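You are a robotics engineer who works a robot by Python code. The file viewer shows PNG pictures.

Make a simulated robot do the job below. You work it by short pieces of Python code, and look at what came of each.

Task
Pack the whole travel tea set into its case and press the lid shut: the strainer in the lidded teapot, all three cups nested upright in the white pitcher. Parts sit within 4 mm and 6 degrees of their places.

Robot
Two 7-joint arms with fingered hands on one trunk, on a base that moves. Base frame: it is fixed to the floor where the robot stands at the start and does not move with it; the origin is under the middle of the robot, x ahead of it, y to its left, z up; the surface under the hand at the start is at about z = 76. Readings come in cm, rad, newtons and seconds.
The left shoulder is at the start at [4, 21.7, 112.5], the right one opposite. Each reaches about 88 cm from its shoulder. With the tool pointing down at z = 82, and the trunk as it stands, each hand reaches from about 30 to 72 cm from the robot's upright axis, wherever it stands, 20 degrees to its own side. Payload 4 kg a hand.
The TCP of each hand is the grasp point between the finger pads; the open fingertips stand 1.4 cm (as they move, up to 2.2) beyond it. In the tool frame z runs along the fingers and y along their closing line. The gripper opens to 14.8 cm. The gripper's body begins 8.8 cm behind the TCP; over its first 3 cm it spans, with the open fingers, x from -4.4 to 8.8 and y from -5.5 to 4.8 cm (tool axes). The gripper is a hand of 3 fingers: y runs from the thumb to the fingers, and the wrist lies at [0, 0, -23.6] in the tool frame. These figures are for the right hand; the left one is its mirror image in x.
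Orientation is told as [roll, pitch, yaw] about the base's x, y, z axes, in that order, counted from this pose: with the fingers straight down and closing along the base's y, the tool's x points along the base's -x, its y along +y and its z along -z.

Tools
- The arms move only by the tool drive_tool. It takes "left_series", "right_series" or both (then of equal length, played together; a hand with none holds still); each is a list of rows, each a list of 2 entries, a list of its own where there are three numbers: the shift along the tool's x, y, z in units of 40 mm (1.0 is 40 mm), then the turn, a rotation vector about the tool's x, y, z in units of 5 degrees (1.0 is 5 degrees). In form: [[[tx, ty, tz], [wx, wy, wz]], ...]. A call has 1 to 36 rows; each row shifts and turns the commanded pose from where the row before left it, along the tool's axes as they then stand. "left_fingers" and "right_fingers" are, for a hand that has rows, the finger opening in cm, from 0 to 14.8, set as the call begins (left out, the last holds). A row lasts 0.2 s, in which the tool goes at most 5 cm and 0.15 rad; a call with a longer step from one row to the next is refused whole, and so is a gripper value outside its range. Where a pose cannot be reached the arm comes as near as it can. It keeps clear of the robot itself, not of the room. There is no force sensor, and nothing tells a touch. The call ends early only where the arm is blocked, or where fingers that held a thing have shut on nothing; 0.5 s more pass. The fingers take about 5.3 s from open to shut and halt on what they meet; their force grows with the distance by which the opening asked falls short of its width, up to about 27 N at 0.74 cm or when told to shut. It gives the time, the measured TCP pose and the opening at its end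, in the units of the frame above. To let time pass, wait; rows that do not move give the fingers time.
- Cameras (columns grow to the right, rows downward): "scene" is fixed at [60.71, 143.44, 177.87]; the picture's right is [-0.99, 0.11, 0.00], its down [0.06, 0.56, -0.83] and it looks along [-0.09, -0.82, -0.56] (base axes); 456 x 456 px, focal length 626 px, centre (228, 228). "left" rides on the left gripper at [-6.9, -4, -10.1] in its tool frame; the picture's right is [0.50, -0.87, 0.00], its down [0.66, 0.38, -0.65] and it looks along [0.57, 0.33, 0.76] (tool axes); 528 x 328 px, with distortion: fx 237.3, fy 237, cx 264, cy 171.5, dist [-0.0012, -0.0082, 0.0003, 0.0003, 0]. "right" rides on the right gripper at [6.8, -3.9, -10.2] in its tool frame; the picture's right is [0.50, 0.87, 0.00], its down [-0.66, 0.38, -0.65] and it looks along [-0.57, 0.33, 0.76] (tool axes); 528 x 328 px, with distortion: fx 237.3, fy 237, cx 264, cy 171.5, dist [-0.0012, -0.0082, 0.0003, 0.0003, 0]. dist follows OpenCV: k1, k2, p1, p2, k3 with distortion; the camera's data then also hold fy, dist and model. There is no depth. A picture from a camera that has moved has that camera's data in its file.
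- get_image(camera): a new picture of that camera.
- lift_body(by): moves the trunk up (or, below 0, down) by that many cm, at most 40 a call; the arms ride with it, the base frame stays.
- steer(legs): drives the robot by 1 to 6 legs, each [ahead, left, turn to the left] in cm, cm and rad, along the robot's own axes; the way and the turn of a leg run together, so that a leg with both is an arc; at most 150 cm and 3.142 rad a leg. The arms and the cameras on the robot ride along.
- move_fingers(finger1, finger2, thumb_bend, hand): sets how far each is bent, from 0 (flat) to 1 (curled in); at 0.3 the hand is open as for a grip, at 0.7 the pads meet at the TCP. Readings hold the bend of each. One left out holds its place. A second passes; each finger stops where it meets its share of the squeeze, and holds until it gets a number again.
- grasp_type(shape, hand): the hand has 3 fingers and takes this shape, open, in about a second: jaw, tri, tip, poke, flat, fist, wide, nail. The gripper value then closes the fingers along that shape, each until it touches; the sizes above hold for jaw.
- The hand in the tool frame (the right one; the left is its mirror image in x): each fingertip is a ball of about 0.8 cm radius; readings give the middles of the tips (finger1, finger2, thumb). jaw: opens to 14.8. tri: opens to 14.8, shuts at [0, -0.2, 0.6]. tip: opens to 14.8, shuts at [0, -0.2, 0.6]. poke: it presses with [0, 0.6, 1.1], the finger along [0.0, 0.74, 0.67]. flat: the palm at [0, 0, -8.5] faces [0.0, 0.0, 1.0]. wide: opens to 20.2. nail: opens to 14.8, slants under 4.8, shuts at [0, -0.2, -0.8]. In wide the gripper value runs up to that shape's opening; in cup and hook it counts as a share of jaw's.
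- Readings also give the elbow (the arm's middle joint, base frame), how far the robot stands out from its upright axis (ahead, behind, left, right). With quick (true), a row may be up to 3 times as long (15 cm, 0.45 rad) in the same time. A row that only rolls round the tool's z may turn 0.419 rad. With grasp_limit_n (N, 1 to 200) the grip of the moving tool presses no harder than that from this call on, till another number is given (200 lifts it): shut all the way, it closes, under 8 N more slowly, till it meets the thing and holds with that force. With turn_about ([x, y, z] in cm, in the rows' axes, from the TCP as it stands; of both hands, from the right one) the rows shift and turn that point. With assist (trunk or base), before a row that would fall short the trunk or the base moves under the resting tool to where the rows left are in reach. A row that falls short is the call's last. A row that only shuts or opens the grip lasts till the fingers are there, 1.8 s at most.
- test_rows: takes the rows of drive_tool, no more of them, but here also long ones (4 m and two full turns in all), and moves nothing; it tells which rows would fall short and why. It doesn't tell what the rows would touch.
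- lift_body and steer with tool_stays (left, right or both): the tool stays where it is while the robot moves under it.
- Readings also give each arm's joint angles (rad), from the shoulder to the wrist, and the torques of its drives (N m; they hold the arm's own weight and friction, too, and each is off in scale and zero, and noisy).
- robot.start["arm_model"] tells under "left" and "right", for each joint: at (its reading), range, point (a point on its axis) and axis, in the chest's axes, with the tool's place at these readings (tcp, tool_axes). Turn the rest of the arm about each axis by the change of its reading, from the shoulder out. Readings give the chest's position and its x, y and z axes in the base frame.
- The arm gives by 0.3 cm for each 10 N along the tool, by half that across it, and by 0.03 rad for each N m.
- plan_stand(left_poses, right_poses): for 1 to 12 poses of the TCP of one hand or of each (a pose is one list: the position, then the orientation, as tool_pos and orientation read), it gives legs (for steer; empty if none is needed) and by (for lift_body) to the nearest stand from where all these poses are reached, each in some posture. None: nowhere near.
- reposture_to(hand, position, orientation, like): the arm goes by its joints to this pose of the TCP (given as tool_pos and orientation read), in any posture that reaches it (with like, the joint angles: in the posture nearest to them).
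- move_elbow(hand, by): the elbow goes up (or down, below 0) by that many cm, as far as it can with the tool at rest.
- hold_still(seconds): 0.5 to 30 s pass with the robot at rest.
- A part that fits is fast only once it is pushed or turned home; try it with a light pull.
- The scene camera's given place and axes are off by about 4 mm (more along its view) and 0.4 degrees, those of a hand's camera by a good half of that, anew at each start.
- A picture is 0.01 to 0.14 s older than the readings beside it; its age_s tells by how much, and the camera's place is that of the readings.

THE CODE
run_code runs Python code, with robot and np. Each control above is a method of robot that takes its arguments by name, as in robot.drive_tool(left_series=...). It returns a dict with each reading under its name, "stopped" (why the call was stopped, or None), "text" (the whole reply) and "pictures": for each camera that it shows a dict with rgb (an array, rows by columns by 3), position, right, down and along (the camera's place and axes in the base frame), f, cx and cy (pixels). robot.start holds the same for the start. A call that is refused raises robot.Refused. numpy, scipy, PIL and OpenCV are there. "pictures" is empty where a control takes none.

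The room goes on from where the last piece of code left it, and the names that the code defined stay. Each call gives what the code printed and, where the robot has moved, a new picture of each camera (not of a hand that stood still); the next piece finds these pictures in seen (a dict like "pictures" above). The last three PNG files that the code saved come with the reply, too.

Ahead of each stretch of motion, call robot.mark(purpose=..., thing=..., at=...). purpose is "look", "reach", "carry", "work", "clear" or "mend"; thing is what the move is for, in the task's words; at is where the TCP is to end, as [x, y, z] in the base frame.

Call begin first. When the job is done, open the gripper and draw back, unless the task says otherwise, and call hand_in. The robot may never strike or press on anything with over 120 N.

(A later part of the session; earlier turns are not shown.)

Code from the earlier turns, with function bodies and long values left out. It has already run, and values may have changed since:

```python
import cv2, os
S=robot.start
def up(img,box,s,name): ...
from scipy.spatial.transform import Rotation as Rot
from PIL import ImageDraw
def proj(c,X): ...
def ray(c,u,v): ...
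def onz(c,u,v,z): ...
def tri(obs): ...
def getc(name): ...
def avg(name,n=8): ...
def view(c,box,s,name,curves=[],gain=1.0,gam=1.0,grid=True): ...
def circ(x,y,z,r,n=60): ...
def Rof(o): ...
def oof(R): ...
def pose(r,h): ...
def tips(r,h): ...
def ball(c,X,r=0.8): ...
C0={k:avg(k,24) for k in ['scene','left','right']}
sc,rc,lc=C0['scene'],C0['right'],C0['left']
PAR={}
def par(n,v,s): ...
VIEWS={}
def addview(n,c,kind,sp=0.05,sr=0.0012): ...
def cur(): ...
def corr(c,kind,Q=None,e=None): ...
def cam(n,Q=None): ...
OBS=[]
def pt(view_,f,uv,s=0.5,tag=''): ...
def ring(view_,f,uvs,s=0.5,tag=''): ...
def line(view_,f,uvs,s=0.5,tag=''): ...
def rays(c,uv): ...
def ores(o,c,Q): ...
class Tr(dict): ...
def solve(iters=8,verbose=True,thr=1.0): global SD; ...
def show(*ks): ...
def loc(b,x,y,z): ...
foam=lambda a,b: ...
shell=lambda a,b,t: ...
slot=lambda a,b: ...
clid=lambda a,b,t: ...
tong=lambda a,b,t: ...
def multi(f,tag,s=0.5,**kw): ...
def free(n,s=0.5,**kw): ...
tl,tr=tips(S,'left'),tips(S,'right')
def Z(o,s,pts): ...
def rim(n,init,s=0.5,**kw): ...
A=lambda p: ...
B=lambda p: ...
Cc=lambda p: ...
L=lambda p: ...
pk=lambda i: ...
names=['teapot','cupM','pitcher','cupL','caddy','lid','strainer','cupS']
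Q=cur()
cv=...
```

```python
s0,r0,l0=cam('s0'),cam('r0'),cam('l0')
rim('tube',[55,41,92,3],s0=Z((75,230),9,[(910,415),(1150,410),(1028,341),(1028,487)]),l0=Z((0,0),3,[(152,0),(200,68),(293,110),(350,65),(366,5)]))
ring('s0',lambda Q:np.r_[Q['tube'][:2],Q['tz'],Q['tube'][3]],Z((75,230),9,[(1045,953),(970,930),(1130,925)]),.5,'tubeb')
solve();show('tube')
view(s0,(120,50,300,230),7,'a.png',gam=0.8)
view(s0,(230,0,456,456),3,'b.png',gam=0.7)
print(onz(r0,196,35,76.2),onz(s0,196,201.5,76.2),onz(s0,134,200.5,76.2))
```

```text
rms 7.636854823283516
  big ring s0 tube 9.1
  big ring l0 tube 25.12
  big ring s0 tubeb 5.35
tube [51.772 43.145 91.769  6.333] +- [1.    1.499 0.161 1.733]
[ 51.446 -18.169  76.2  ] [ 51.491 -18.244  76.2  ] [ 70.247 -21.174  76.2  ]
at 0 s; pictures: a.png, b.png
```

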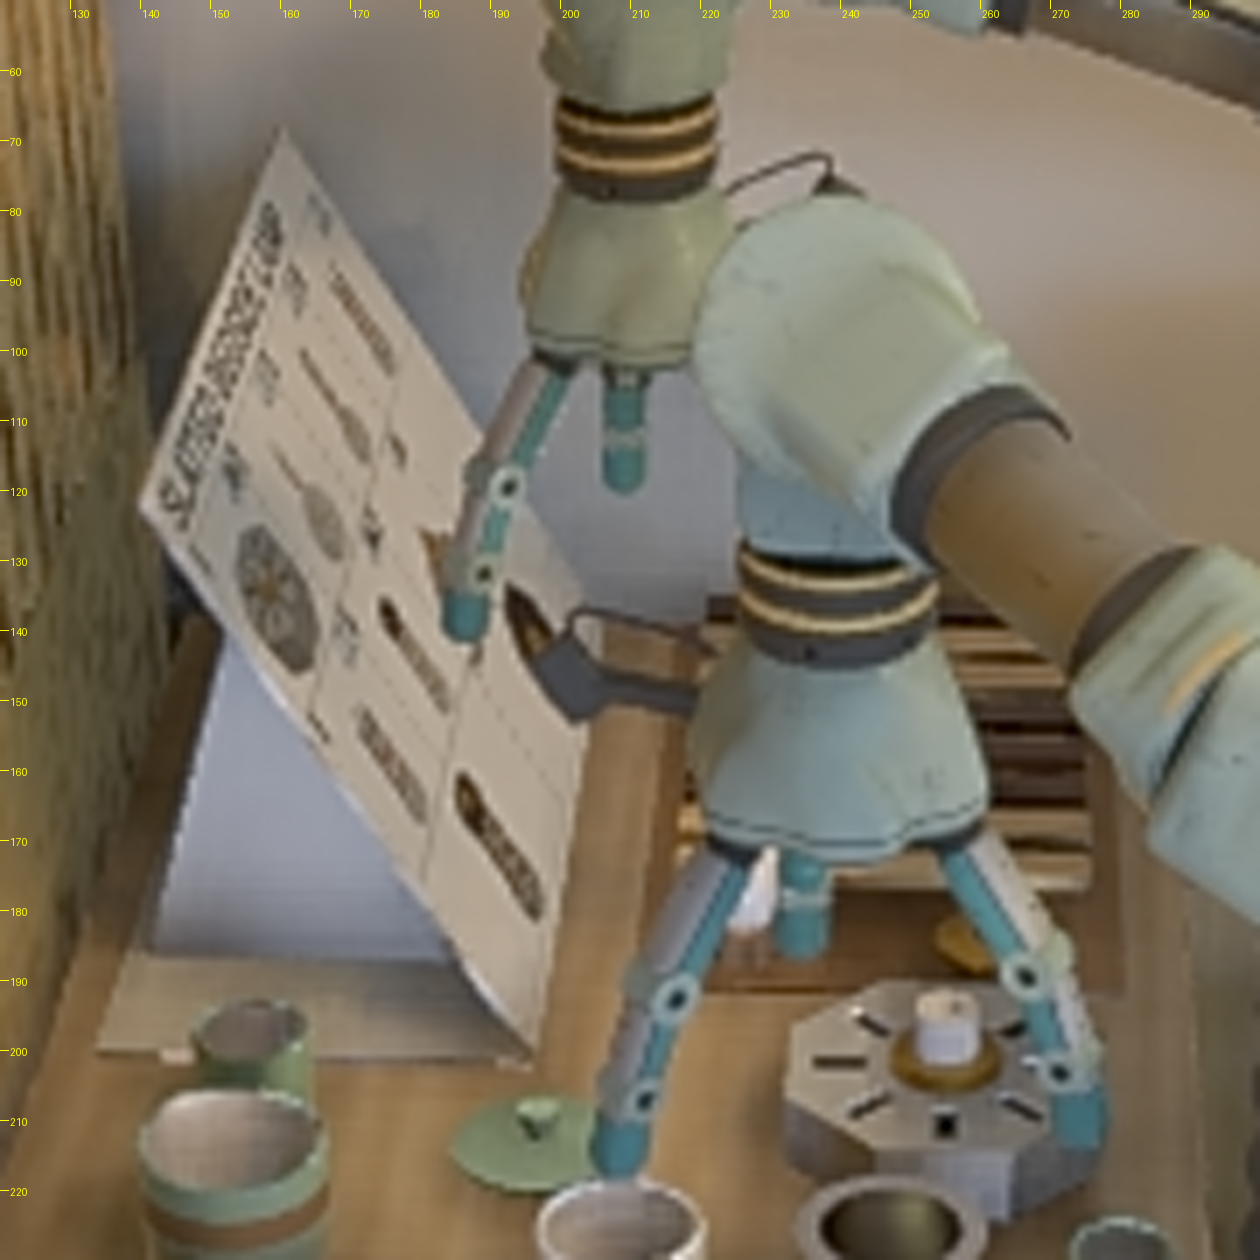

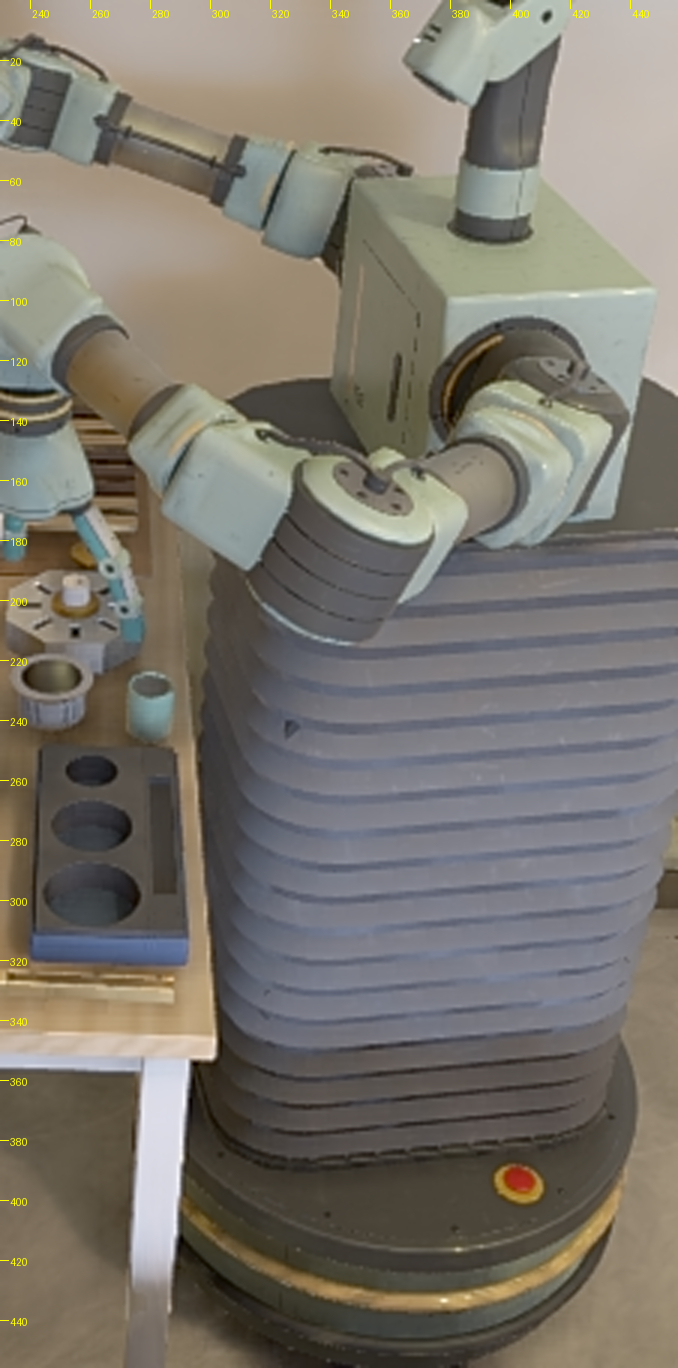

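```python
b=onz(s0,191,329,76);print(b)
par('tube',[b[0],b[1],92,2.8],3); solve(); show('tube')
s0,r0,l0=cam('s0'),cam('r0'),cam('l0')
def onplane(c,u,v,p0,n):
    d=ray(c,u,v); return c['position']+d*((p0-c['position'])@n)/(d@n)
n=np.array([np.sin(0.158),np.cos(0.158),0]);p0=np.array([51.47,-18.2,76.2])
for uv in [(140,122),(162,150),(183,184)]: print('stand edge',onplane(s0,*uv,p0,n))
for uv in [(170,83),(140,120),(110,157),(28,232)]: print('stand edge r',onplane(r0,*uv,p0,n))
print('table edge',[onz(s0,*uv,76) for uv in [(302,345.7),(295,250),(290,180),(80,339.5),(115,235)]])
print('lamp',onz(s0,255,203,80),onz(s0,255,195,83))
AM=S['arm_model']
def chest(r):
    return np.array(r['chest position'],float),np.array(r['chest axes'],float).T
def fk(h,q,ch):
    m=AM[h]; T=np.eye(4); pts=[];ax=[]
    for i in range(7):
        a=np.array(m['axis'][i]);a=a/np.linalg.norm(a);p=np.array(m['point'][i])
        pts.append(T[:3,:3]@p+T[:3,3]); ax.append(T[:3,:3]@a)
        R=cv2.Rodrigues(a*(q[i]-m['at'][i]))[0]; M=np.eye(4);M[:3,:3]=R;M[:3,3]=p-R@p; T=T@M
    p=T[:3,:3]@np.array(m['tcp'])+T[:3,3]; R=T[:3,:3]@np.array(m['tool_axes']).T
    return ch[0]+ch[1]@p,ch[1]@R,ch[0]+np.array(pts)@ch[1].T,np.array(ax)@ch[1].T
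for h in ['left','right']:
    p,R,pts,ax=fk(h,S[h+'_joint angles'],chest(S)); print(h,p,oof(R)); print(pts); print(np.linalg.norm(pts[3]-pts[1]),np.linalg.norm(pts[5]-pts[3]))
Q=cur()
for h,ps in [('left',[[71.5,20.4,85,0,0,1.4]]),('left',[[71.5,20.4,85,0,0,-1.74]]),('right',[[64.3,-5,81.5,0,0,0]]),('right',[[63.4,-14.6,81.5,0,0,0]]),('right',[[39.7,31.7,82,0,0,0]]),('left',[[30.2,6.1,82,0,0,0]]),('right',[[30.2,6.1,82,0,0,0]]),('left',[[64.3,-5,81.5,0,0,0]])]:
    try: r=robot.plan_stand(**{h+'_poses':ps}); print(h,ps,r['text'])
    except Exception as e: print(e)
```

```text
[56.844 36.782 76.   ]
rms 0.6788835300435655
  big ring l0 tube 1.64
tube [56.585 36.078 91.184  2.868] +- [0.115 0.175 0.149 0.036]
stand edge [ 66.245 -20.554 102.325]
stand edge [ 60.652 -19.663  93.606]
stand edge [ 55.137 -18.784  82.333]
stand edge r [ 60.804 -19.687  74.897]
stand edge r [ 60.831 -19.692  87.481]
stand edge r [ 60.79  -19.685  95.249]
stand edge r [ 55.094 -18.777 107.417]
table edge [array([32.462, 45.171, 76.   ]), array([26.617,  9.533, 76.   ]), array([ 20.454, -27.809,  76.   ]), array([82.167, 37.098, 76.   ]), array([75.486, -3.695, 76.   ])]
lamp [34.797 -9.24  80.   ] [34.924 -8.817 83.   ]
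left [ 43.936  26.699 104.318] [ 0.    -0.002 -0.   ]
[[  3.98   14.73  112.533]
 [  3.981  21.75  112.537]
 [ 10.552  30.291 114.515]
 [ 28.015  48.343 120.118]
 [ 34.714  42.527 123.167]
 [ 43.871  26.69  127.879]
 [ 43.882  26.689 122.379]]
36.637672472939634 27.93757887632958
right [ 46.416  -9.584 104.649] [-0.001 -0.002  0.   ]
[[  3.98  -14.55  112.536]
 [  3.98  -21.56  112.532]
 [ 13.404 -26.414 115.284]
 [ 36.59  -35.069 122.378]
 [ 41.582 -27.509 124.832]
 [ 46.365  -9.547 128.22 ]
 [ 46.373  -9.558 122.719]]
36.64471864563886 27.947596296407323
left [[71.5, 20.4, 85, 0, 0, 1.4]] legs: [[7.5, 0.0, 0.0], [0.0, 0.0, -0.524]]
by: -20.0
left [[71.5, 20.4, 85, 0, 0, -1.74]] legs: [[7.5, 0.0, 0.0], [0.0, 0.0, -0.524]]
by: -20.0
right [[64.3, -5, 81.5, 0, 0, 0]] legs: [[7.5, 0.0, 0.0], [0.0, 0.0, 0.262]]
by: -20.0
right [[63.4, -14.6, 81.5, 0, 0, 0]] legs: [[7.5, 0.0, 0.0], [0.0, 0.0, 0.262]]
by: -20.0
right [[39.7, 31.7, 82, 0, 0, 0]] legs: [[0.0, 22.5, 0.0]]
by: 0.0
left [[30.2, 6.1, 82, 0, 0, 0]] legs: []
by: 0.0
right [[30.2, 6.1, 82, 0, 0, 0]] legs: []
by: 0.0
left [[64.3, -5, 81.5, 0, 0, 0]] legs: [[7.5, -7.5, 0.0], [0.0, 0.0, -0.262]]
by: -20.0
at 0 s; pictures: scene
```

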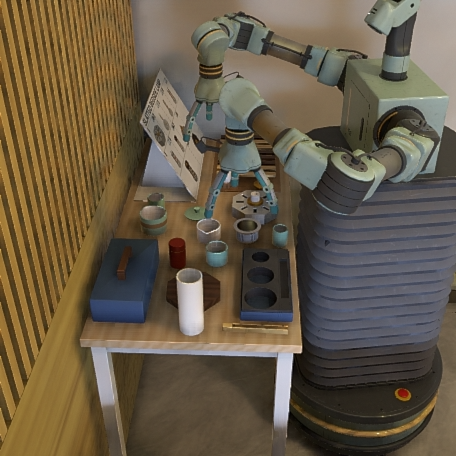

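```python
from scipy.spatial.transform import Slerp
def Ry(deg): return Rof([0,0,np.radians(deg)])
a30=np.radians(30); th=np.arctan2(0.6535,0.7569)
def mountR(h):
    s=1 if h=='right' else -1
    e=np.array([-s*np.cos(a30),np.sin(a30),0]); z=np.array([0,0,1.])
    al=np.sin(th)*e+np.cos(th)*z; dn=np.cos(th)*e-np.sin(th)*z
    return np.stack([np.cross(dn,al),dn,al],1)
MP={'right':np.array([6.83,-3.94,-10.2]),'left':np.array([-6.83,-3.94,-10.2])}
def toolfromcam(c,h):
    A=np.stack([c['right'],c['down'],c['along']],1); u,_,vt=np.linalg.svd(A);A=u@vt
    R=A@mountR(h).T; return c['position']-R@MP[h],R
CMD={}
for h in ['left','right']:
    p,R=toolfromcam(C0[h],h); print(h,p,oof(R)); CMD[h]=[(p+pose(S,h)[0])/2,Ry(0)]
def torows(p,R,poses):
    rows=[]
    for q,Rq in poses:
        rows.append([(R.T@(q-p)/4).tolist(),(Rot.from_matrix(R.T@Rq).as_rotvec()/np.radians(5)).tolist()]); p,R=q,Rq
    return rows
def mkpath(h,wps,v=3.2,w=0.12,blend=3.0,acc=1.2,n=None,vend=None):
    # wps: list of (pos, R or yaw deg or None); corners rounded, smooth speed
    P=[CMD[h][0]];Rs=[CMD[h][1]]
    for p,R in wps:
        P.append(np.array(p,float)); Rs.append(Rs[-1] if R is None else (Ry(R) if np.isscalar(R) else R))
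    seg=[max(np.linalg.norm(P[i+1]-P[i]),Rot.from_matrix(Rs[i].T@Rs[i+1]).magnitude()*v/w,1e-4) for i in range(len(P)-1)]
    s=np.r_[0,np.cumsum(seg)]; E=np.unwrap(np.array([oof(R) for R in Rs]),axis=0); X=np.c_[np.array(P),E]
    lin=lambda t:np.array([np.interp(t,s,X[:,k]) for k in range(6)])
    def at(t):
        for i in range(1,len(s)-1):
            b=min(blend,seg[i-1]/2,seg[i]/2)
            if abs(t-s[i])<b:
                u=(t-s[i]+b)/(2*b); return (1-u)**2*lin(s[i]-b)+2*u*(1-u)*X[i]+u*u*lin(s[i]+b)
        return lin(t)
    g=np.linspace(0,s[-1],600); gm=(g[1:]+g[:-1])/2
    vv=np.minimum(v,np.minimum(np.sqrt(2*acc*gm),np.sqrt(2*(vend or acc)*(s[-1]-gm)))); T=np.r_[0,np.cumsum(np.diff(g)/vv)]
    N=n or max(1,int(np.ceil(T[-1]))); out=[]
    for t in np.interp(np.linspace(0,T[-1],N+1)[1:],T,g):
        x=at(t); out.append((x[:3],Rof(x[3:])))
    return out
LAST={}
def report(r,h):
    LAST[h]=r; c=r['pictures'].get(h) or getc(h); p,R=toolfromcam(c,h)
    print(h,'t',r['clock'],'stop',r['stopped'],'\n cmd',CMD[h][0],oof(CMD[h][1]),'\n cam',p,oof(R),'\n rd ',np.array(r[h+'_tool_pos']),r[h+'_orientation'],'\n w',r[h+'_grip_width'],r[h+'_fingertips'],'\n q',r[h+'_joint angles'],'elbow',r[h+'_elbow'],'chest',r['chest position'],'\n tq',r[h+'_joint torques'])
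def move(h,wps,f=None,lim=None,other=None,**kw):
    poses=mkpath(h,wps,**kw); a={h+'_series':torows(*CMD[h],poses)}
    if f is not None: a[h+'_fingers']=f
    if lim is not None: a['grasp_limit_n']=lim
    if other:
        h2,w2,f2=other; p2=mkpath(h2,w2,n=len(poses)); a[h2+'_series']=torows(*CMD[h2],p2)
        if f2 is not None: a[h2+'_fingers']=f2
    r=robot.drive_tool(**a); CMD[h]=list(poses[-1]); report(r,h)
    if other: CMD[h2]=list(p2[-1]); report(r,h2)
    if r['stopped']: print(r['text'])
    return r
def grip(h,f,lim=None,n=1):
    a={h+'_series':[[[0,0,0],[0,0,0]]]*n,h+'_fingers':f}
    if lim is not None: a['grasp_limit_n']=lim
    r=robot.drive_tool(**a); report(r,h); return r
def test(h,wps):
    poses=[(np.array(p,float),Ry(y) if np.isscalar(y) else y) for p,y in wps]
    r=robot.test_rows(**{h+'_series':torows(*CMD[h],poses)}); print(r['text'])
Q=cur()
for n_,uv in [('teapot',(212,157)),('pitcher',(335,116.5))]:
    d=onz(cam('r0'),*uv,Q[n_][2])-Q[n_][:3]; print(n_,'spout',np.degrees(np.arctan2(d[1],d[0])),np.linalg.norm(d))
test('right',[([38.8,2.3,86],30),([38.8,2.3,81.4],30),([38.8,2.3,89],30),([64.3,-5,89],-20),([64.3,-5,83],-20),([64.3,-5,87],-20),([51.7,-10.8,86],-20),([51.7,-10.8,79],-20),([51.7,-10.8,88],-20),([64.3,-5,88],-20),([48.2,11.9,88],-20),([48.2,11.9,81.5],-20),([49.3,1.1,88],-20),([63.4,-14.6,88],-85),([63.4,-14.6,82],-85),([49.3,1.1,88],-30),([30.2,6.1,88],0),([30.2,6.1,82],0)])
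```

```text
left [ 44.489  26.739 104.   ] [ 0.    -0.     0.001]
right [ 46.999  -9.479 104.579] [-0.001 -0.    -0.001]
teapot spout -60.30546307219045 4.284551416461468
pitcher spout 79.05473782152475 4.194024059802216
every row is in reach
right fingertips at the last pose, as now bent (base frame): [[23.0, 10.1, 81.4], [37.2, 10.1, 81.4], [30.1, -2.2, 81.4]]
at 0 s; pictures: scene
```

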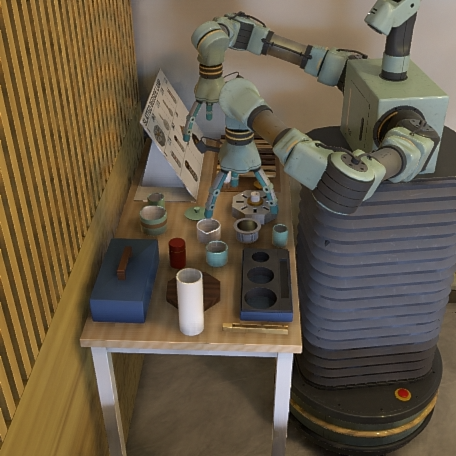

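```python
robot.mark(purpose='reach',thing='strainer',at=[38.8,2.3,81.4])
r=move('right',[([38.76,2.3,91],30),([38.76,2.3,86],30)],f=9.6)
c=avg('right',16); addview('r1',c,'right'); addview('s1',avg('scene',4),'scene')
Q=cur(); cv=[circ(*Q[n]) for n in names]+[circ(*pk(i)(Q)) for i in (1,2,3)]+[(ball(cam('r1'),X),'cyan') for X in tips(r,'right')]
view(cam('r1'),(0,0,528,328),3,'a.png',cv,gam=0.7)
```

```text
right t 3.4 stop None 
 cmd [38.76  2.3  86.  ] [0.    0.    0.524] 
 cam [38.536  2.32  85.984] [0.001 0.003 0.524] 
 rd  [38.65  2.12 85.93] [0.0, 0.004, 0.525] 
 w 9.53 [[4.92, 2.8, 0.53], [-4.88, 2.71, 0.51], [-0.05, -5.54, 0.61]] 
 q [1.508, 0.197, -1.592, 1.951, -2.253, 1.899, 2.194] elbow [40.34, -25.98, 110.08] chest [0.55, 0.06, 112.38] 
 tq [16.78, 0.0, 7.28, 0.83, -0.06, 0.13, -0.04]
at 3 s; pictures: scene, right, a.png
```

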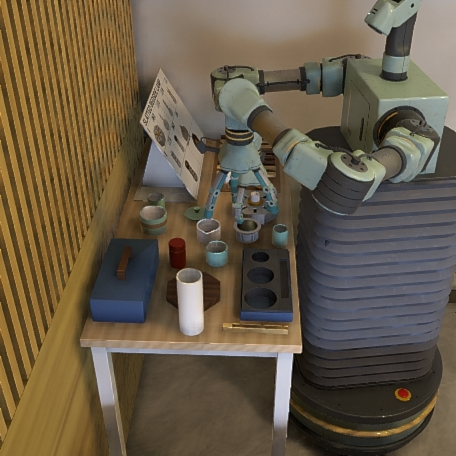

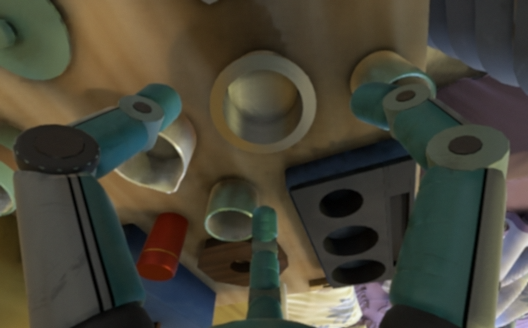

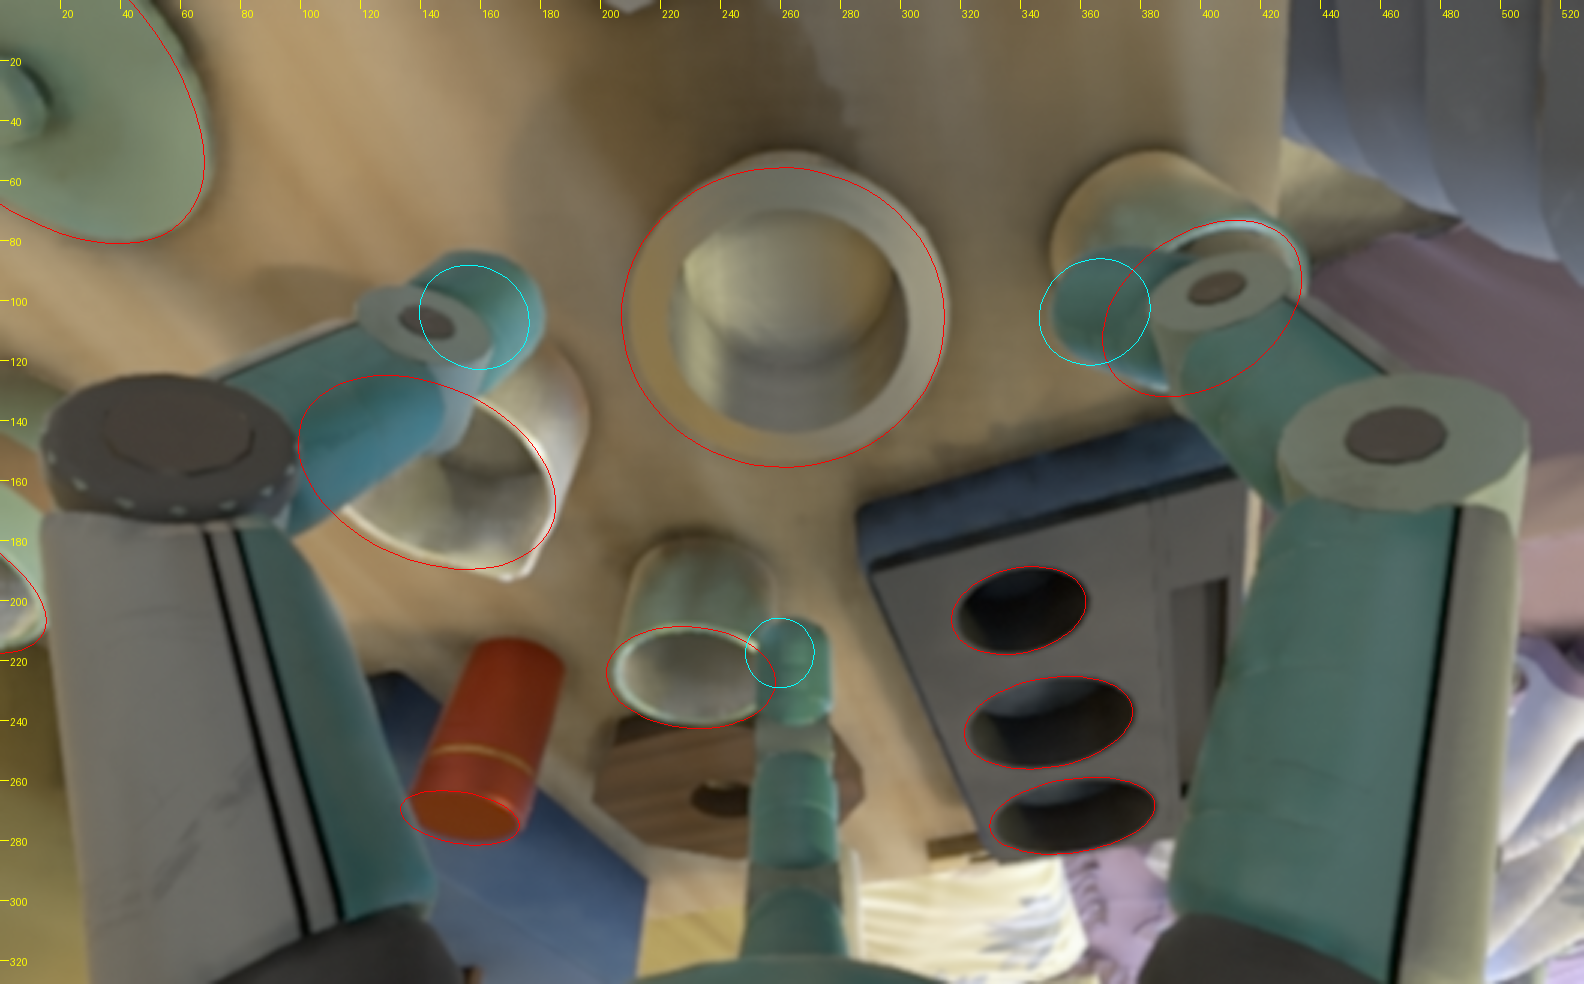

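```python
from scipy.ndimage import map_coordinates,gaussian_filter1d
TOOL={};RD={};CM={}
def handview(n,h,r,c=None,cmd=None):
    c=c or avg(h,16); p1,R1=toolfromcam(c,h); p2,R2=pose(r,h)
    p=(p1+p2)/2; R=Rot.from_matrix([R1,R2]).mean().as_matrix(); TOOL[n]=(p,R); RD[n]=r; CM[n]=[x.copy() for x in (cmd or CMD[h])]
    A=R@mountR(h); d=dict(c); d['raw']=(p1,R1); d.update(position=p+R@MP[h],right=A[:,0],down=A[:,1],along=A[:,2])
    addview(n,d,h,0.07,0.0015)
handview('r1','right',r,c); handview('r0','right',S,rc,[np.array([46.95,-9.53,104.48]),Ry(0)]); handview('l0','left',S,lc)
def tool(n,Q=None):
    Q=Q or cur(); e=Q['v_'+n]; p,R=TOOL[n]; h=VIEWS[n][1]; R2=cv2.Rodrigues(e[3:])[0]@R
    return p+R@MP[h]+e[:3]-R2@MP[h],R2
def fingerchain(n):
    h=VIEWS[n][1]; p,R=tool(n); out=[]
    for t in np.array(RD[n][h+'_fingertips']):
        rho=np.hypot(*t[:2]); u=np.r_[t[:2]/rho,0]
        km=np.interp(rho,[0.8,3,5.6,8.2],[4.0,5.6,6.9,7.1])
        out.append([p+R@x for x in (t,u*(rho+0.1)+[0,0,-0.9],u*km+[0,0,-3.6],u*3.2+[0,0,-9])])
    return out
def fmask(n,pad=3):
    c=cam(n); m=np.zeros(c['rgb'].shape[:2],np.uint8)
    if VIEWS[n][1]=='scene': return m
    for ch in fingerchain(n):
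        for (a,b,ra,rb) in [(ch[0],ch[1],.9,1.15),(ch[1],ch[2],1.0,1.3),(ch[2],ch[3],1.4,1.1)]:
            for t in np.linspace(0,1,10):
                X=a+(b-a)*t
                if (X-c['position'])@c['along']>2.5: cv2.fillPoly(m,[proj({k:v for k,v in c.items() if k!='dist'},ball(c,X,ra+(rb-ra)*t)).astype(np.int32)],1)
    return cv2.dilate(m,np.ones((2*pad+1,2*pad+1),np.uint8))
def snappts(n,P,N,rng=2.5,mode='step',thr=2.0,mask=True):
    img=np.asarray(VIEWS[n][0]['rgb'],float); m=fmask(n) if mask else None; out=[]
    t=np.arange(-rng-2,rng+2.01,0.1)
    for p,nn in zip(P,N):
        if not(4<p[0]<img.shape[1]-4 and 4<p[1]<img.shape[0]-4): continue
        if mask and m[int(p[1]),int(p[0])]: continue
        tg=np.array([-nn[1],nn[0]]); pr=0
        for o in (-1,0,1):
            q=p+o*tg+t[:,None]*nn-0.5
            pr=pr+cv2.remap(img.astype(np.float32),q[None,:,0].astype(np.float32),q[None,:,1].astype(np.float32),cv2.INTER_CUBIC)[0]/3
        if mode=='step': g=np.linalg.norm(gaussian_filter1d(pr,4,axis=0,order=1),axis=1)*10
        elif mode=='up': g=gaussian_filter1d(pr.mean(1),4,order=1)*17
        elif mode=='dn': g=-gaussian_filter1d(pr.mean(1),4,order=1)*17
        elif mode=='ridge': g=-gaussian_filter1d(pr.mean(1),9,order=2,mode='nearest')*170
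        ok=np.where(np.abs(t)<=rng)[0]; i=ok[np.argmax(g[ok])]
        if i in(ok[0],ok[-1]) or g[i]<thr: continue
        out.append(p+t[i]*nn)
    return np.array(out)
def drop(view_=None,tag=None): OBS[:]=[o for o in OBS if not((view_ is None or o[1]==view_) and (tag is None or o[5]==tag))]
def snapring(n,f,tag,ar=[(0,360)],step=10,s=0.7,**kw):
    if isinstance(f,str): f=(lambda Q,k=f:Q[k])
    c=cam(n); x,y,z,rr=f(cur()); a=np.radians(np.concatenate([np.arange(a0,a1,step) for a0,a1 in ar]))
    X=lambda a,rr:np.stack([x+rr*np.cos(a),y+rr*np.sin(a),z+0*a],1)
    P=proj(c,X(a,rr)); T=proj(c,X(a+.01,rr))-P; N=np.c_[T[:,1],-T[:,0]]; N/=np.linalg.norm(N,axis=1)[:,None]
    N*=np.sign(np.sum(N*(proj(c,X(a,rr+.1))-P),1))[:,None]
    uv=snappts(n,P,N,**kw); drop(n,tag)
    if len(uv): ring(n,f,uv,s,tag)
def snapline(n,fa,fb,tag,tr=[(0.05,0.95)],k=10,s=0.7,**kw):
    c=cam(n);Q=cur();A_,B_=fa(Q),fb(Q); t=np.concatenate([np.linspace(a,b,k) for a,b in tr])[:,None]
    P=proj(c,A_+(B_-A_)*t);T=proj(c,A_+(B_-A_)*(t+.01))-P;N=np.c_[T[:,1],-T[:,0]];N/=np.linalg.norm(N,axis=1)[:,None]
    uv=snappts(n,P,N,**kw); drop(n,tag)
    if len(uv): line(n,lambda Q:(fa(Q),fb(Q)),uv,s,tag)
def ov(n,name,box=None,s=3,extra=[],gam=0.7,mask=False,curves=True):
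    c=cam(n);Q=cur();box=box or (0,0,c['rgb'].shape[1],c['rgb'].shape[0]);cv_=list(extra)
    for o in OBS:
        if o[1]==n and curves:
            if o[0]=='ring': cv_.append(circ(*o[2](Q)))
            elif o[0]=='line': a,b=o[2](Q); cv_.append(a+(b-a)*np.linspace(0,1,10)[:,None])
            elif o[0]=='pt': cv_.append(np.array([o[2](Q)]))
    im=view(c,box,s,name,cv_,gam=gam); d=ImageDraw.Draw(im)
    for o in OBS:
        if o[1]==n and o[3] is not None:
            for q in (np.atleast_2d(o[3])-box[:2])*s: d.ellipse([q[0]-1.5,q[1]-1.5,q[0]+1.5,q[1]+1.5],fill='blue')
    if mask:
        for ct in cv2.findContours(fmask(n),cv2.RETR_LIST,cv2.CHAIN_APPROX_NONE)[0]: d.line([tuple(q) for q in (ct[:,0]-box[:2])*s],fill='magenta')
    im.save(name)
def pr(n): return lambda Q:Q[n]
def sub(n,k): return lambda Q:Q[n]+np.r_[0,0,Q[k]]
par('str_in',[0,-1.0],np.array([0.01,.5]))
Z3=lambda p:Z((0,0),3,p)
ring('r1',sub('strainer','str_in'),Z3([(670,320),(788,209),(908,322),(788,434)]),.7,'str_in')
ring('r1',pr('strainer'),Z3([(628,315),(950,318),(788,463)]),.7,'strainer')
multi(foam(1,-1),'f+-',r1=(290,190.5)); multi(slot(-1,-1),'s--',r1=(409.3,192.3)); multi(slot(1,1),'s++',r1=(393.7,266.7)); multi(shell(1,-1,0),'b',.8,r1=(285.3,169.7))
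solve()
for it in range(2):
    for v in ['r0','r1']:
        snapring(v,'strainer','strainer',[(-60,190)] if v=='r1' else [(-10,220)],rng=2); snapring(v,sub('strainer','str_in'),'str_in',rng=2,thr=4); snapring(v,'lid','lid',rng=3)
    for v in ['l0','r1','s0']:
        drop(v,'pk')
        for i in (1,2,3): snapring(v,pk(i),'pk%d'%i,step=15,rng=1.5,mode='up',thr=5)
    solve()
show('m_right','m_left','v_r0','v_r1','tz','strainer','str_in','lid','pk1','pk2','pk3','foam')
ov('r1','a.png',mask=True)
p,R=tool('r1');print(p)
ov('r1','b.png',(110,40,440,270),5,[(ball(cam('r1'),ch[0]),'cyan') for ch in fingerchain('r1')])
```

```text
rms 0.7302930853946098
  big ring l0 tube 1.91
rms 0.5719025078221781
  big ring l0 tube 1.9
rms 0.5776812933899029
  big ring l0 tube 1.9
m_right [-0.067 -0.101  0.223 -0.     0.    -0.001] +- [0.117 0.153 0.107 0.002 0.002 0.002]
m_left [-0.015  0.195  0.438 -0.001 -0.001  0.001] +- [0.168 0.158 0.133 0.003 0.003 0.003]
v_r0 [-0.009 -0.006  0.009  0.001 -0.     0.001] +- [0.063 0.061 0.061 0.001 0.001 0.001]
v_r1 [ 0.008  0.006 -0.019 -0.001 -0.    -0.   ] +- [0.063 0.059 0.061 0.001 0.001 0.001]
tz [75.939] +- [0.136]
strainer [38.732  2.17  80.145  3.801] +- [0.088 0.14  0.125 0.019]
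str_in [-0.   -0.93] +- [0.01  0.014]
lid [ 51.7   -10.882  76.723   3.739] +- [0.104 0.148 0.143 0.019]
pk1 [1.346 7.889 3.858] +- [0.039 0.048 0.022]
pk2 [ 1.359 -0.743  3.362] +- [0.034 0.04  0.019]
pk3 [ 1.366 -8.265  2.261] +- [0.031 0.045 0.014]
foam [ 5.738 11.998  3.332] +- [0.031 0.051 0.063]
[38.605  2.217 85.934]
at 3 s; pictures: a.png, b.png
```

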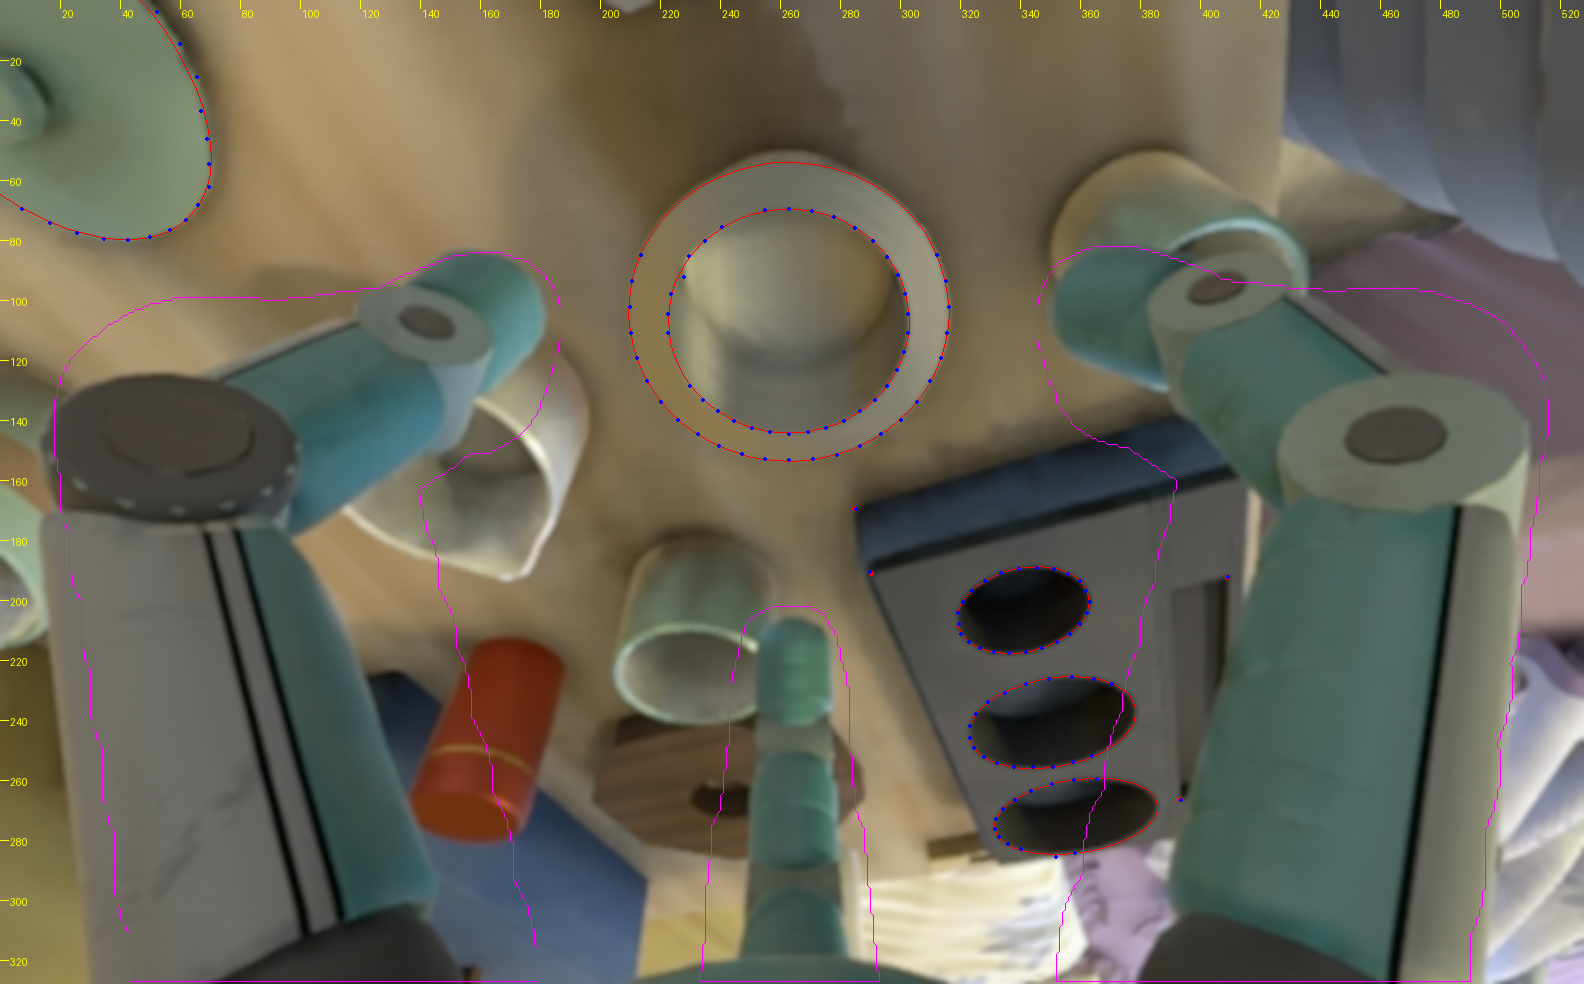

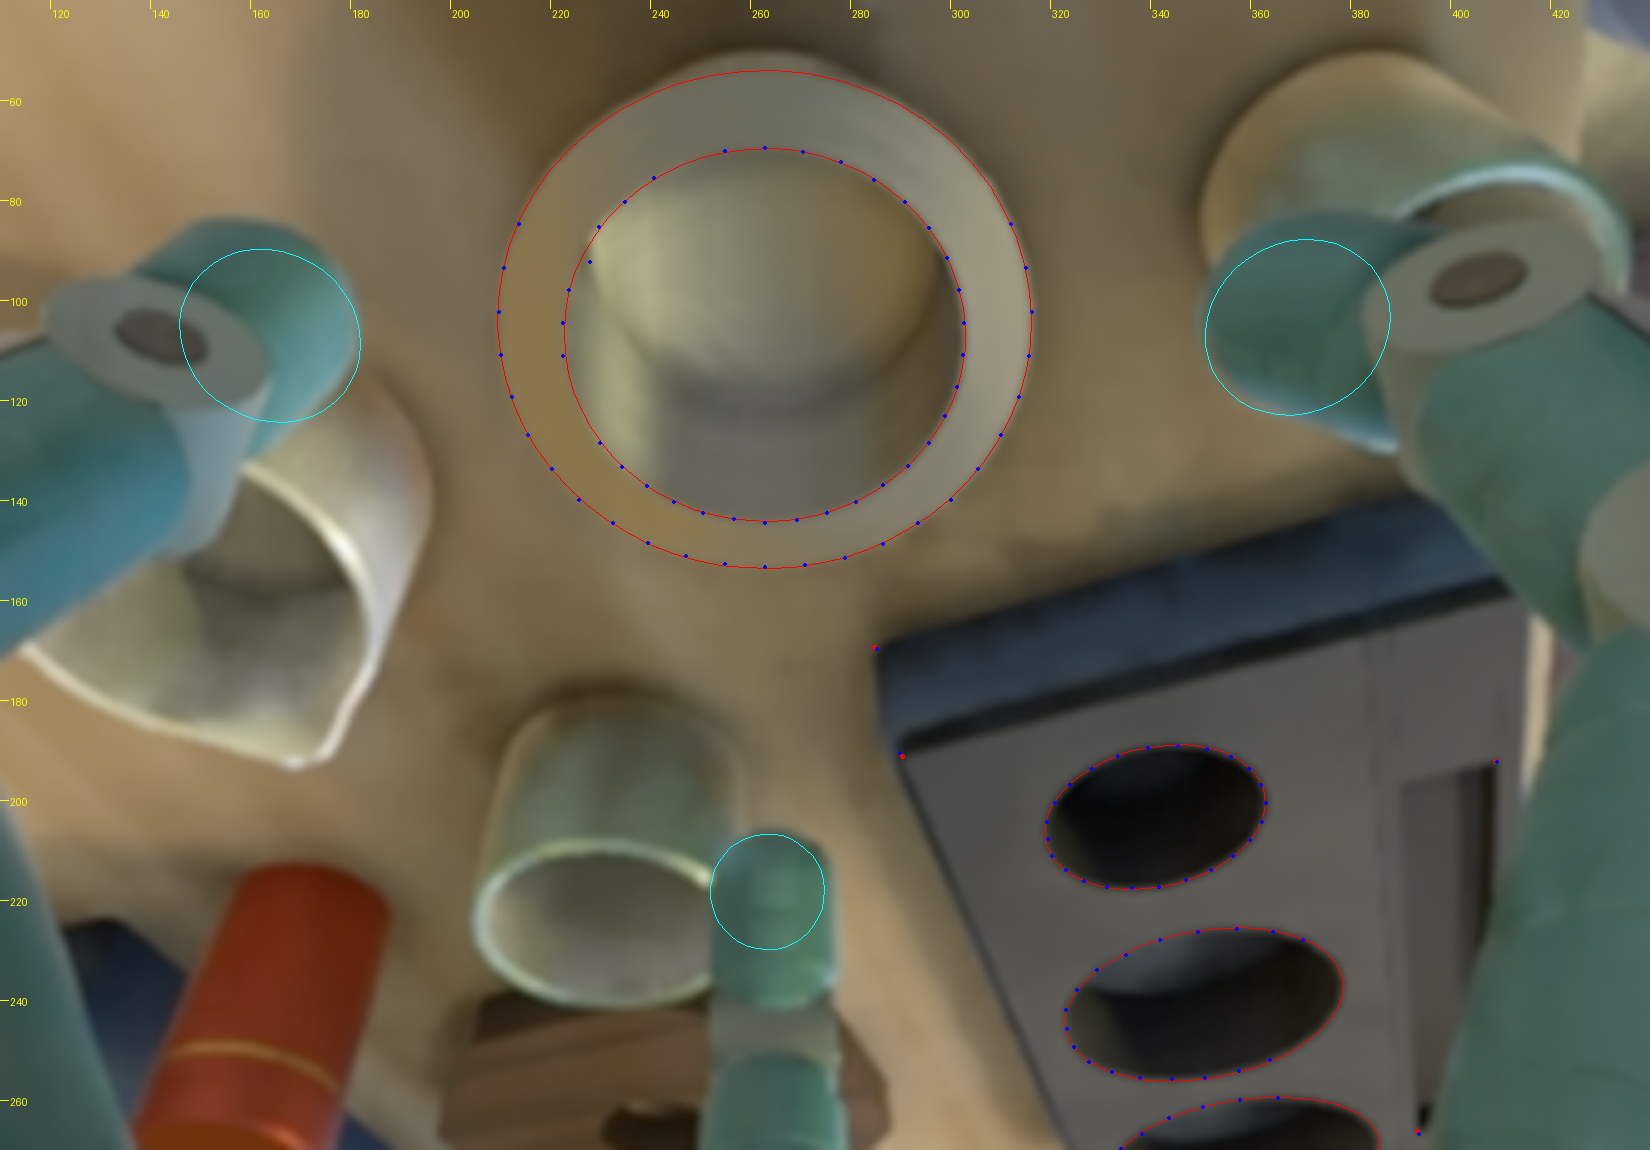

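```python
def toolcam(n):
    c=dict(cam(n));p,R=tool(n); c['position']=R.T@(c['position']-p)
    for k in('right','down','along'): c[k]=R.T@c[k]
    return c
def joint(n,i,uv,off):
    c=toolcam(n);h=VIEWS[n][1];s=1 if h=='right' else -1
    u=[np.array([s*np.cos(a30),.5,0]),None,np.array([0,-1.,0])][i]; nn=np.cross(u,[0,0,1]); nn*=np.sign(nn@c['position'])
    X=onplane(c,*uv,nn*off,nn); t=np.array(RD[n][h+'_fingertips'][i]); return np.array([X@u,X[2]]),'tip',np.array([t@u,t[2]])
for a in [('r0',2,(86.5,81.3),.95),('r0',0,(442.2,83.1),.95),('r0',0,(462.3,145.7),1.1),('r1',2,(142.2,107.3),.95),('r1',0,(405.6,95.9),.95),('r1',0,(465.3,145),1.1),('l0',0,(80.5,72.6),.95),('l0',2,(450.5,70.3),.95),('l0',0,(58.6,135),1.1)]: print(a,*joint(*a))
view(cam('s1'),(215,175,290,250),14,'a.png',[ball(cam('s1'),ch[0]) for ch in fingerchain('r1')],gam=.8)
```

```text
('r0', 2, (86.5, 81.3), 0.95) [ 7.892 -1.55 ] tip [8.18 0.6 ]
('r0', 0, (442.2, 83.1), 0.95) [ 7.787 -1.545] tip [8.268 0.62 ]
('r0', 0, (462.3, 145.7), 1.1) [ 6.611 -4.789] tip [8.268 0.62 ]
('r1', 2, (142.2, 107.3), 0.95) [ 5.946 -1.598] tip [5.54 0.61]
('r1', 0, (405.6, 95.9), 0.95) [ 6.64 -1.33] tip [5.661 0.53 ]
('r1', 0, (465.3, 145), 1.1) [ 6.674 -4.803] tip [5.661 0.53 ]
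('l0', 0, (80.5, 72.6), 0.95) [ 7.836 -1.662] tip [8.173 0.6  ]
('l0', 2, (450.5, 70.3), 0.95) [ 7.91  -1.607] tip [8.18 0.62]
('l0', 0, (58.6, 135), 1.1) [ 6.635 -4.901] tip [8.173 0.6  ]
at 3 s; pictures: a.png
```

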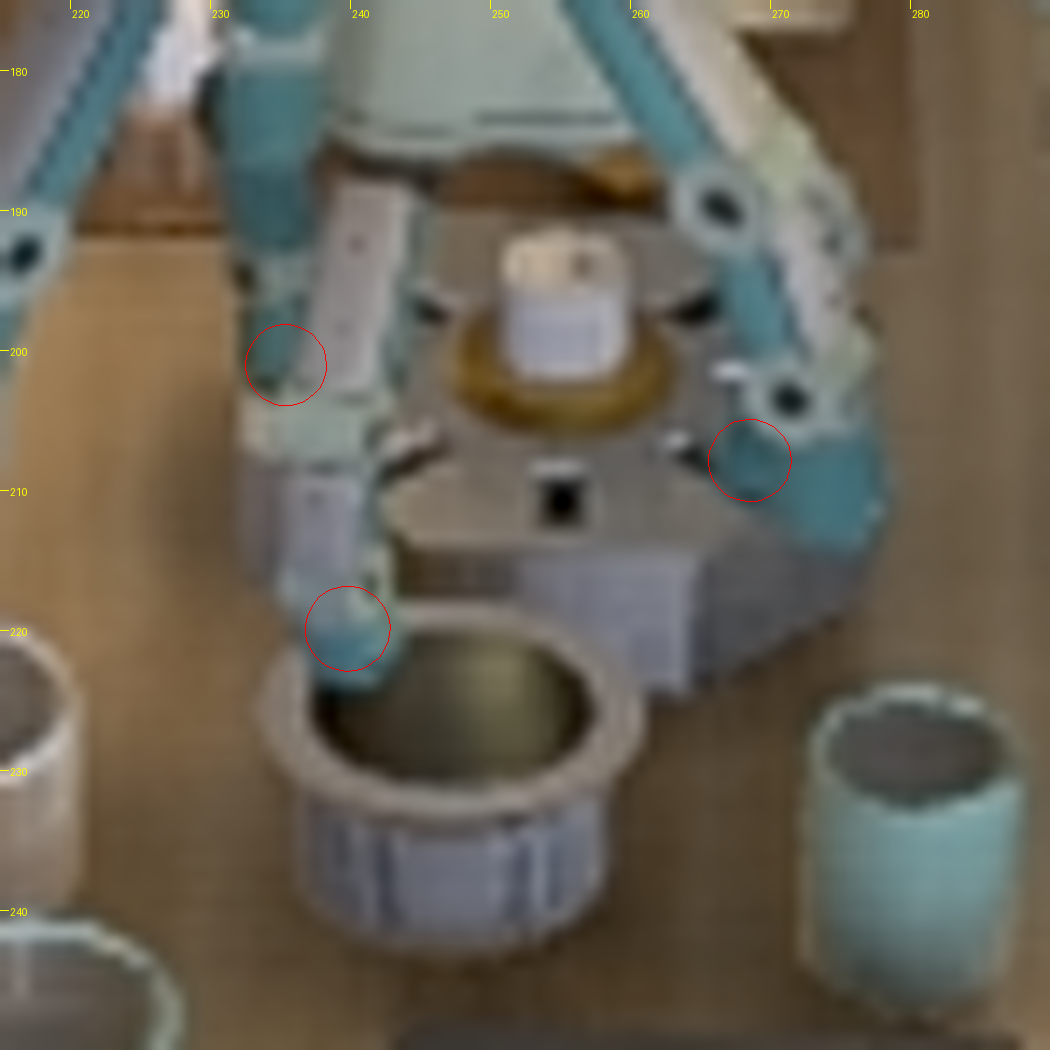

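```python
def fingerchain(n):
    h=VIEWS[n][1]; p,R=tool(n); out=[]
    for i,t in enumerate(np.array(RD[n][h+'_fingertips'])):
        rho=np.hypot(*t[:2]); u=np.r_[t[:2]/rho,0]
        tl=np.radians(np.interp(rho,[0.8,5.6,8.2],[48,28,-12] if i<2 else [40,10,-8])); dj=t+2.2*(u*np.sin(tl)-[0,0,np.cos(tl)])
        km=np.interp(rho,[0.8,3,5.6,8.2],[4.3,5.6,6.67,6.6])
        out.append([p+R@x for x in (t,dj,u*km+[0,0,-4.7],u*3.2+[0,0,-9.5])])
    return out
r=move('right',[([38.86,2.25,80.47],30)],v=2.0,acc=0.8)
handview('r2','right',r)
r=grip('right',0,lim=8)
handview('r3','right',r)
for v,f in [('r2','a.png'),('r3','b.png')]:
    ov(v,f,extra=[circ(*cur()[n]) for n in names]+[circ(*pk(i)(cur())) for i in (1,2,3)]+[(ball(cam(v),ch[0]),'cyan') for ch in fingerchain(v)],mask=True)
```

```text
right t 4.9 stop None 
 cmd [38.86  2.25 80.47] [0.    0.    0.524] 
 cam [38.754  2.092 80.575] [0.    0.002 0.525] 
 rd  [38.78  1.92 80.41] [0.0, 0.004, 0.525] 
 w 9.53 [[4.92, 2.8, 0.53], [-4.88, 2.71, 0.51], [-0.05, -5.54, 0.61]] 
 q [1.412, 0.199, -1.66, 1.918, -2.335, 1.829, 2.204] elbow [40.04, -25.86, 106.36] chest [0.56, 0.06, 112.37] 
 tq [16.46, -0.26, 6.92, 1.48, -0.06, 0.01, -0.03]
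right t 6.6 stop None 
 cmd [38.86  2.25 80.47] [0.    0.    0.524] 
 cam [38.758  2.087 80.59 ] [0.    0.002 0.525] 
 rd  [38.78  1.91 80.42] [0.0, 0.004, 0.525] 
 w 6.05 [[3.17, 1.85, 0.53], [-3.12, 1.79, 0.53], [0.0, -3.69, 0.48]] 
 q [1.412, 0.199, -1.66, 1.92, -2.337, 1.829, 2.204] elbow [40.04, -25.86, 106.36] chest [0.56, 0.06, 112.37] 
 tq [16.78, -0.91, 7.17, 1.21, 0.03, 0.09, -0.07]
at 7 s; pictures: scene, right, a.png, b.png
```

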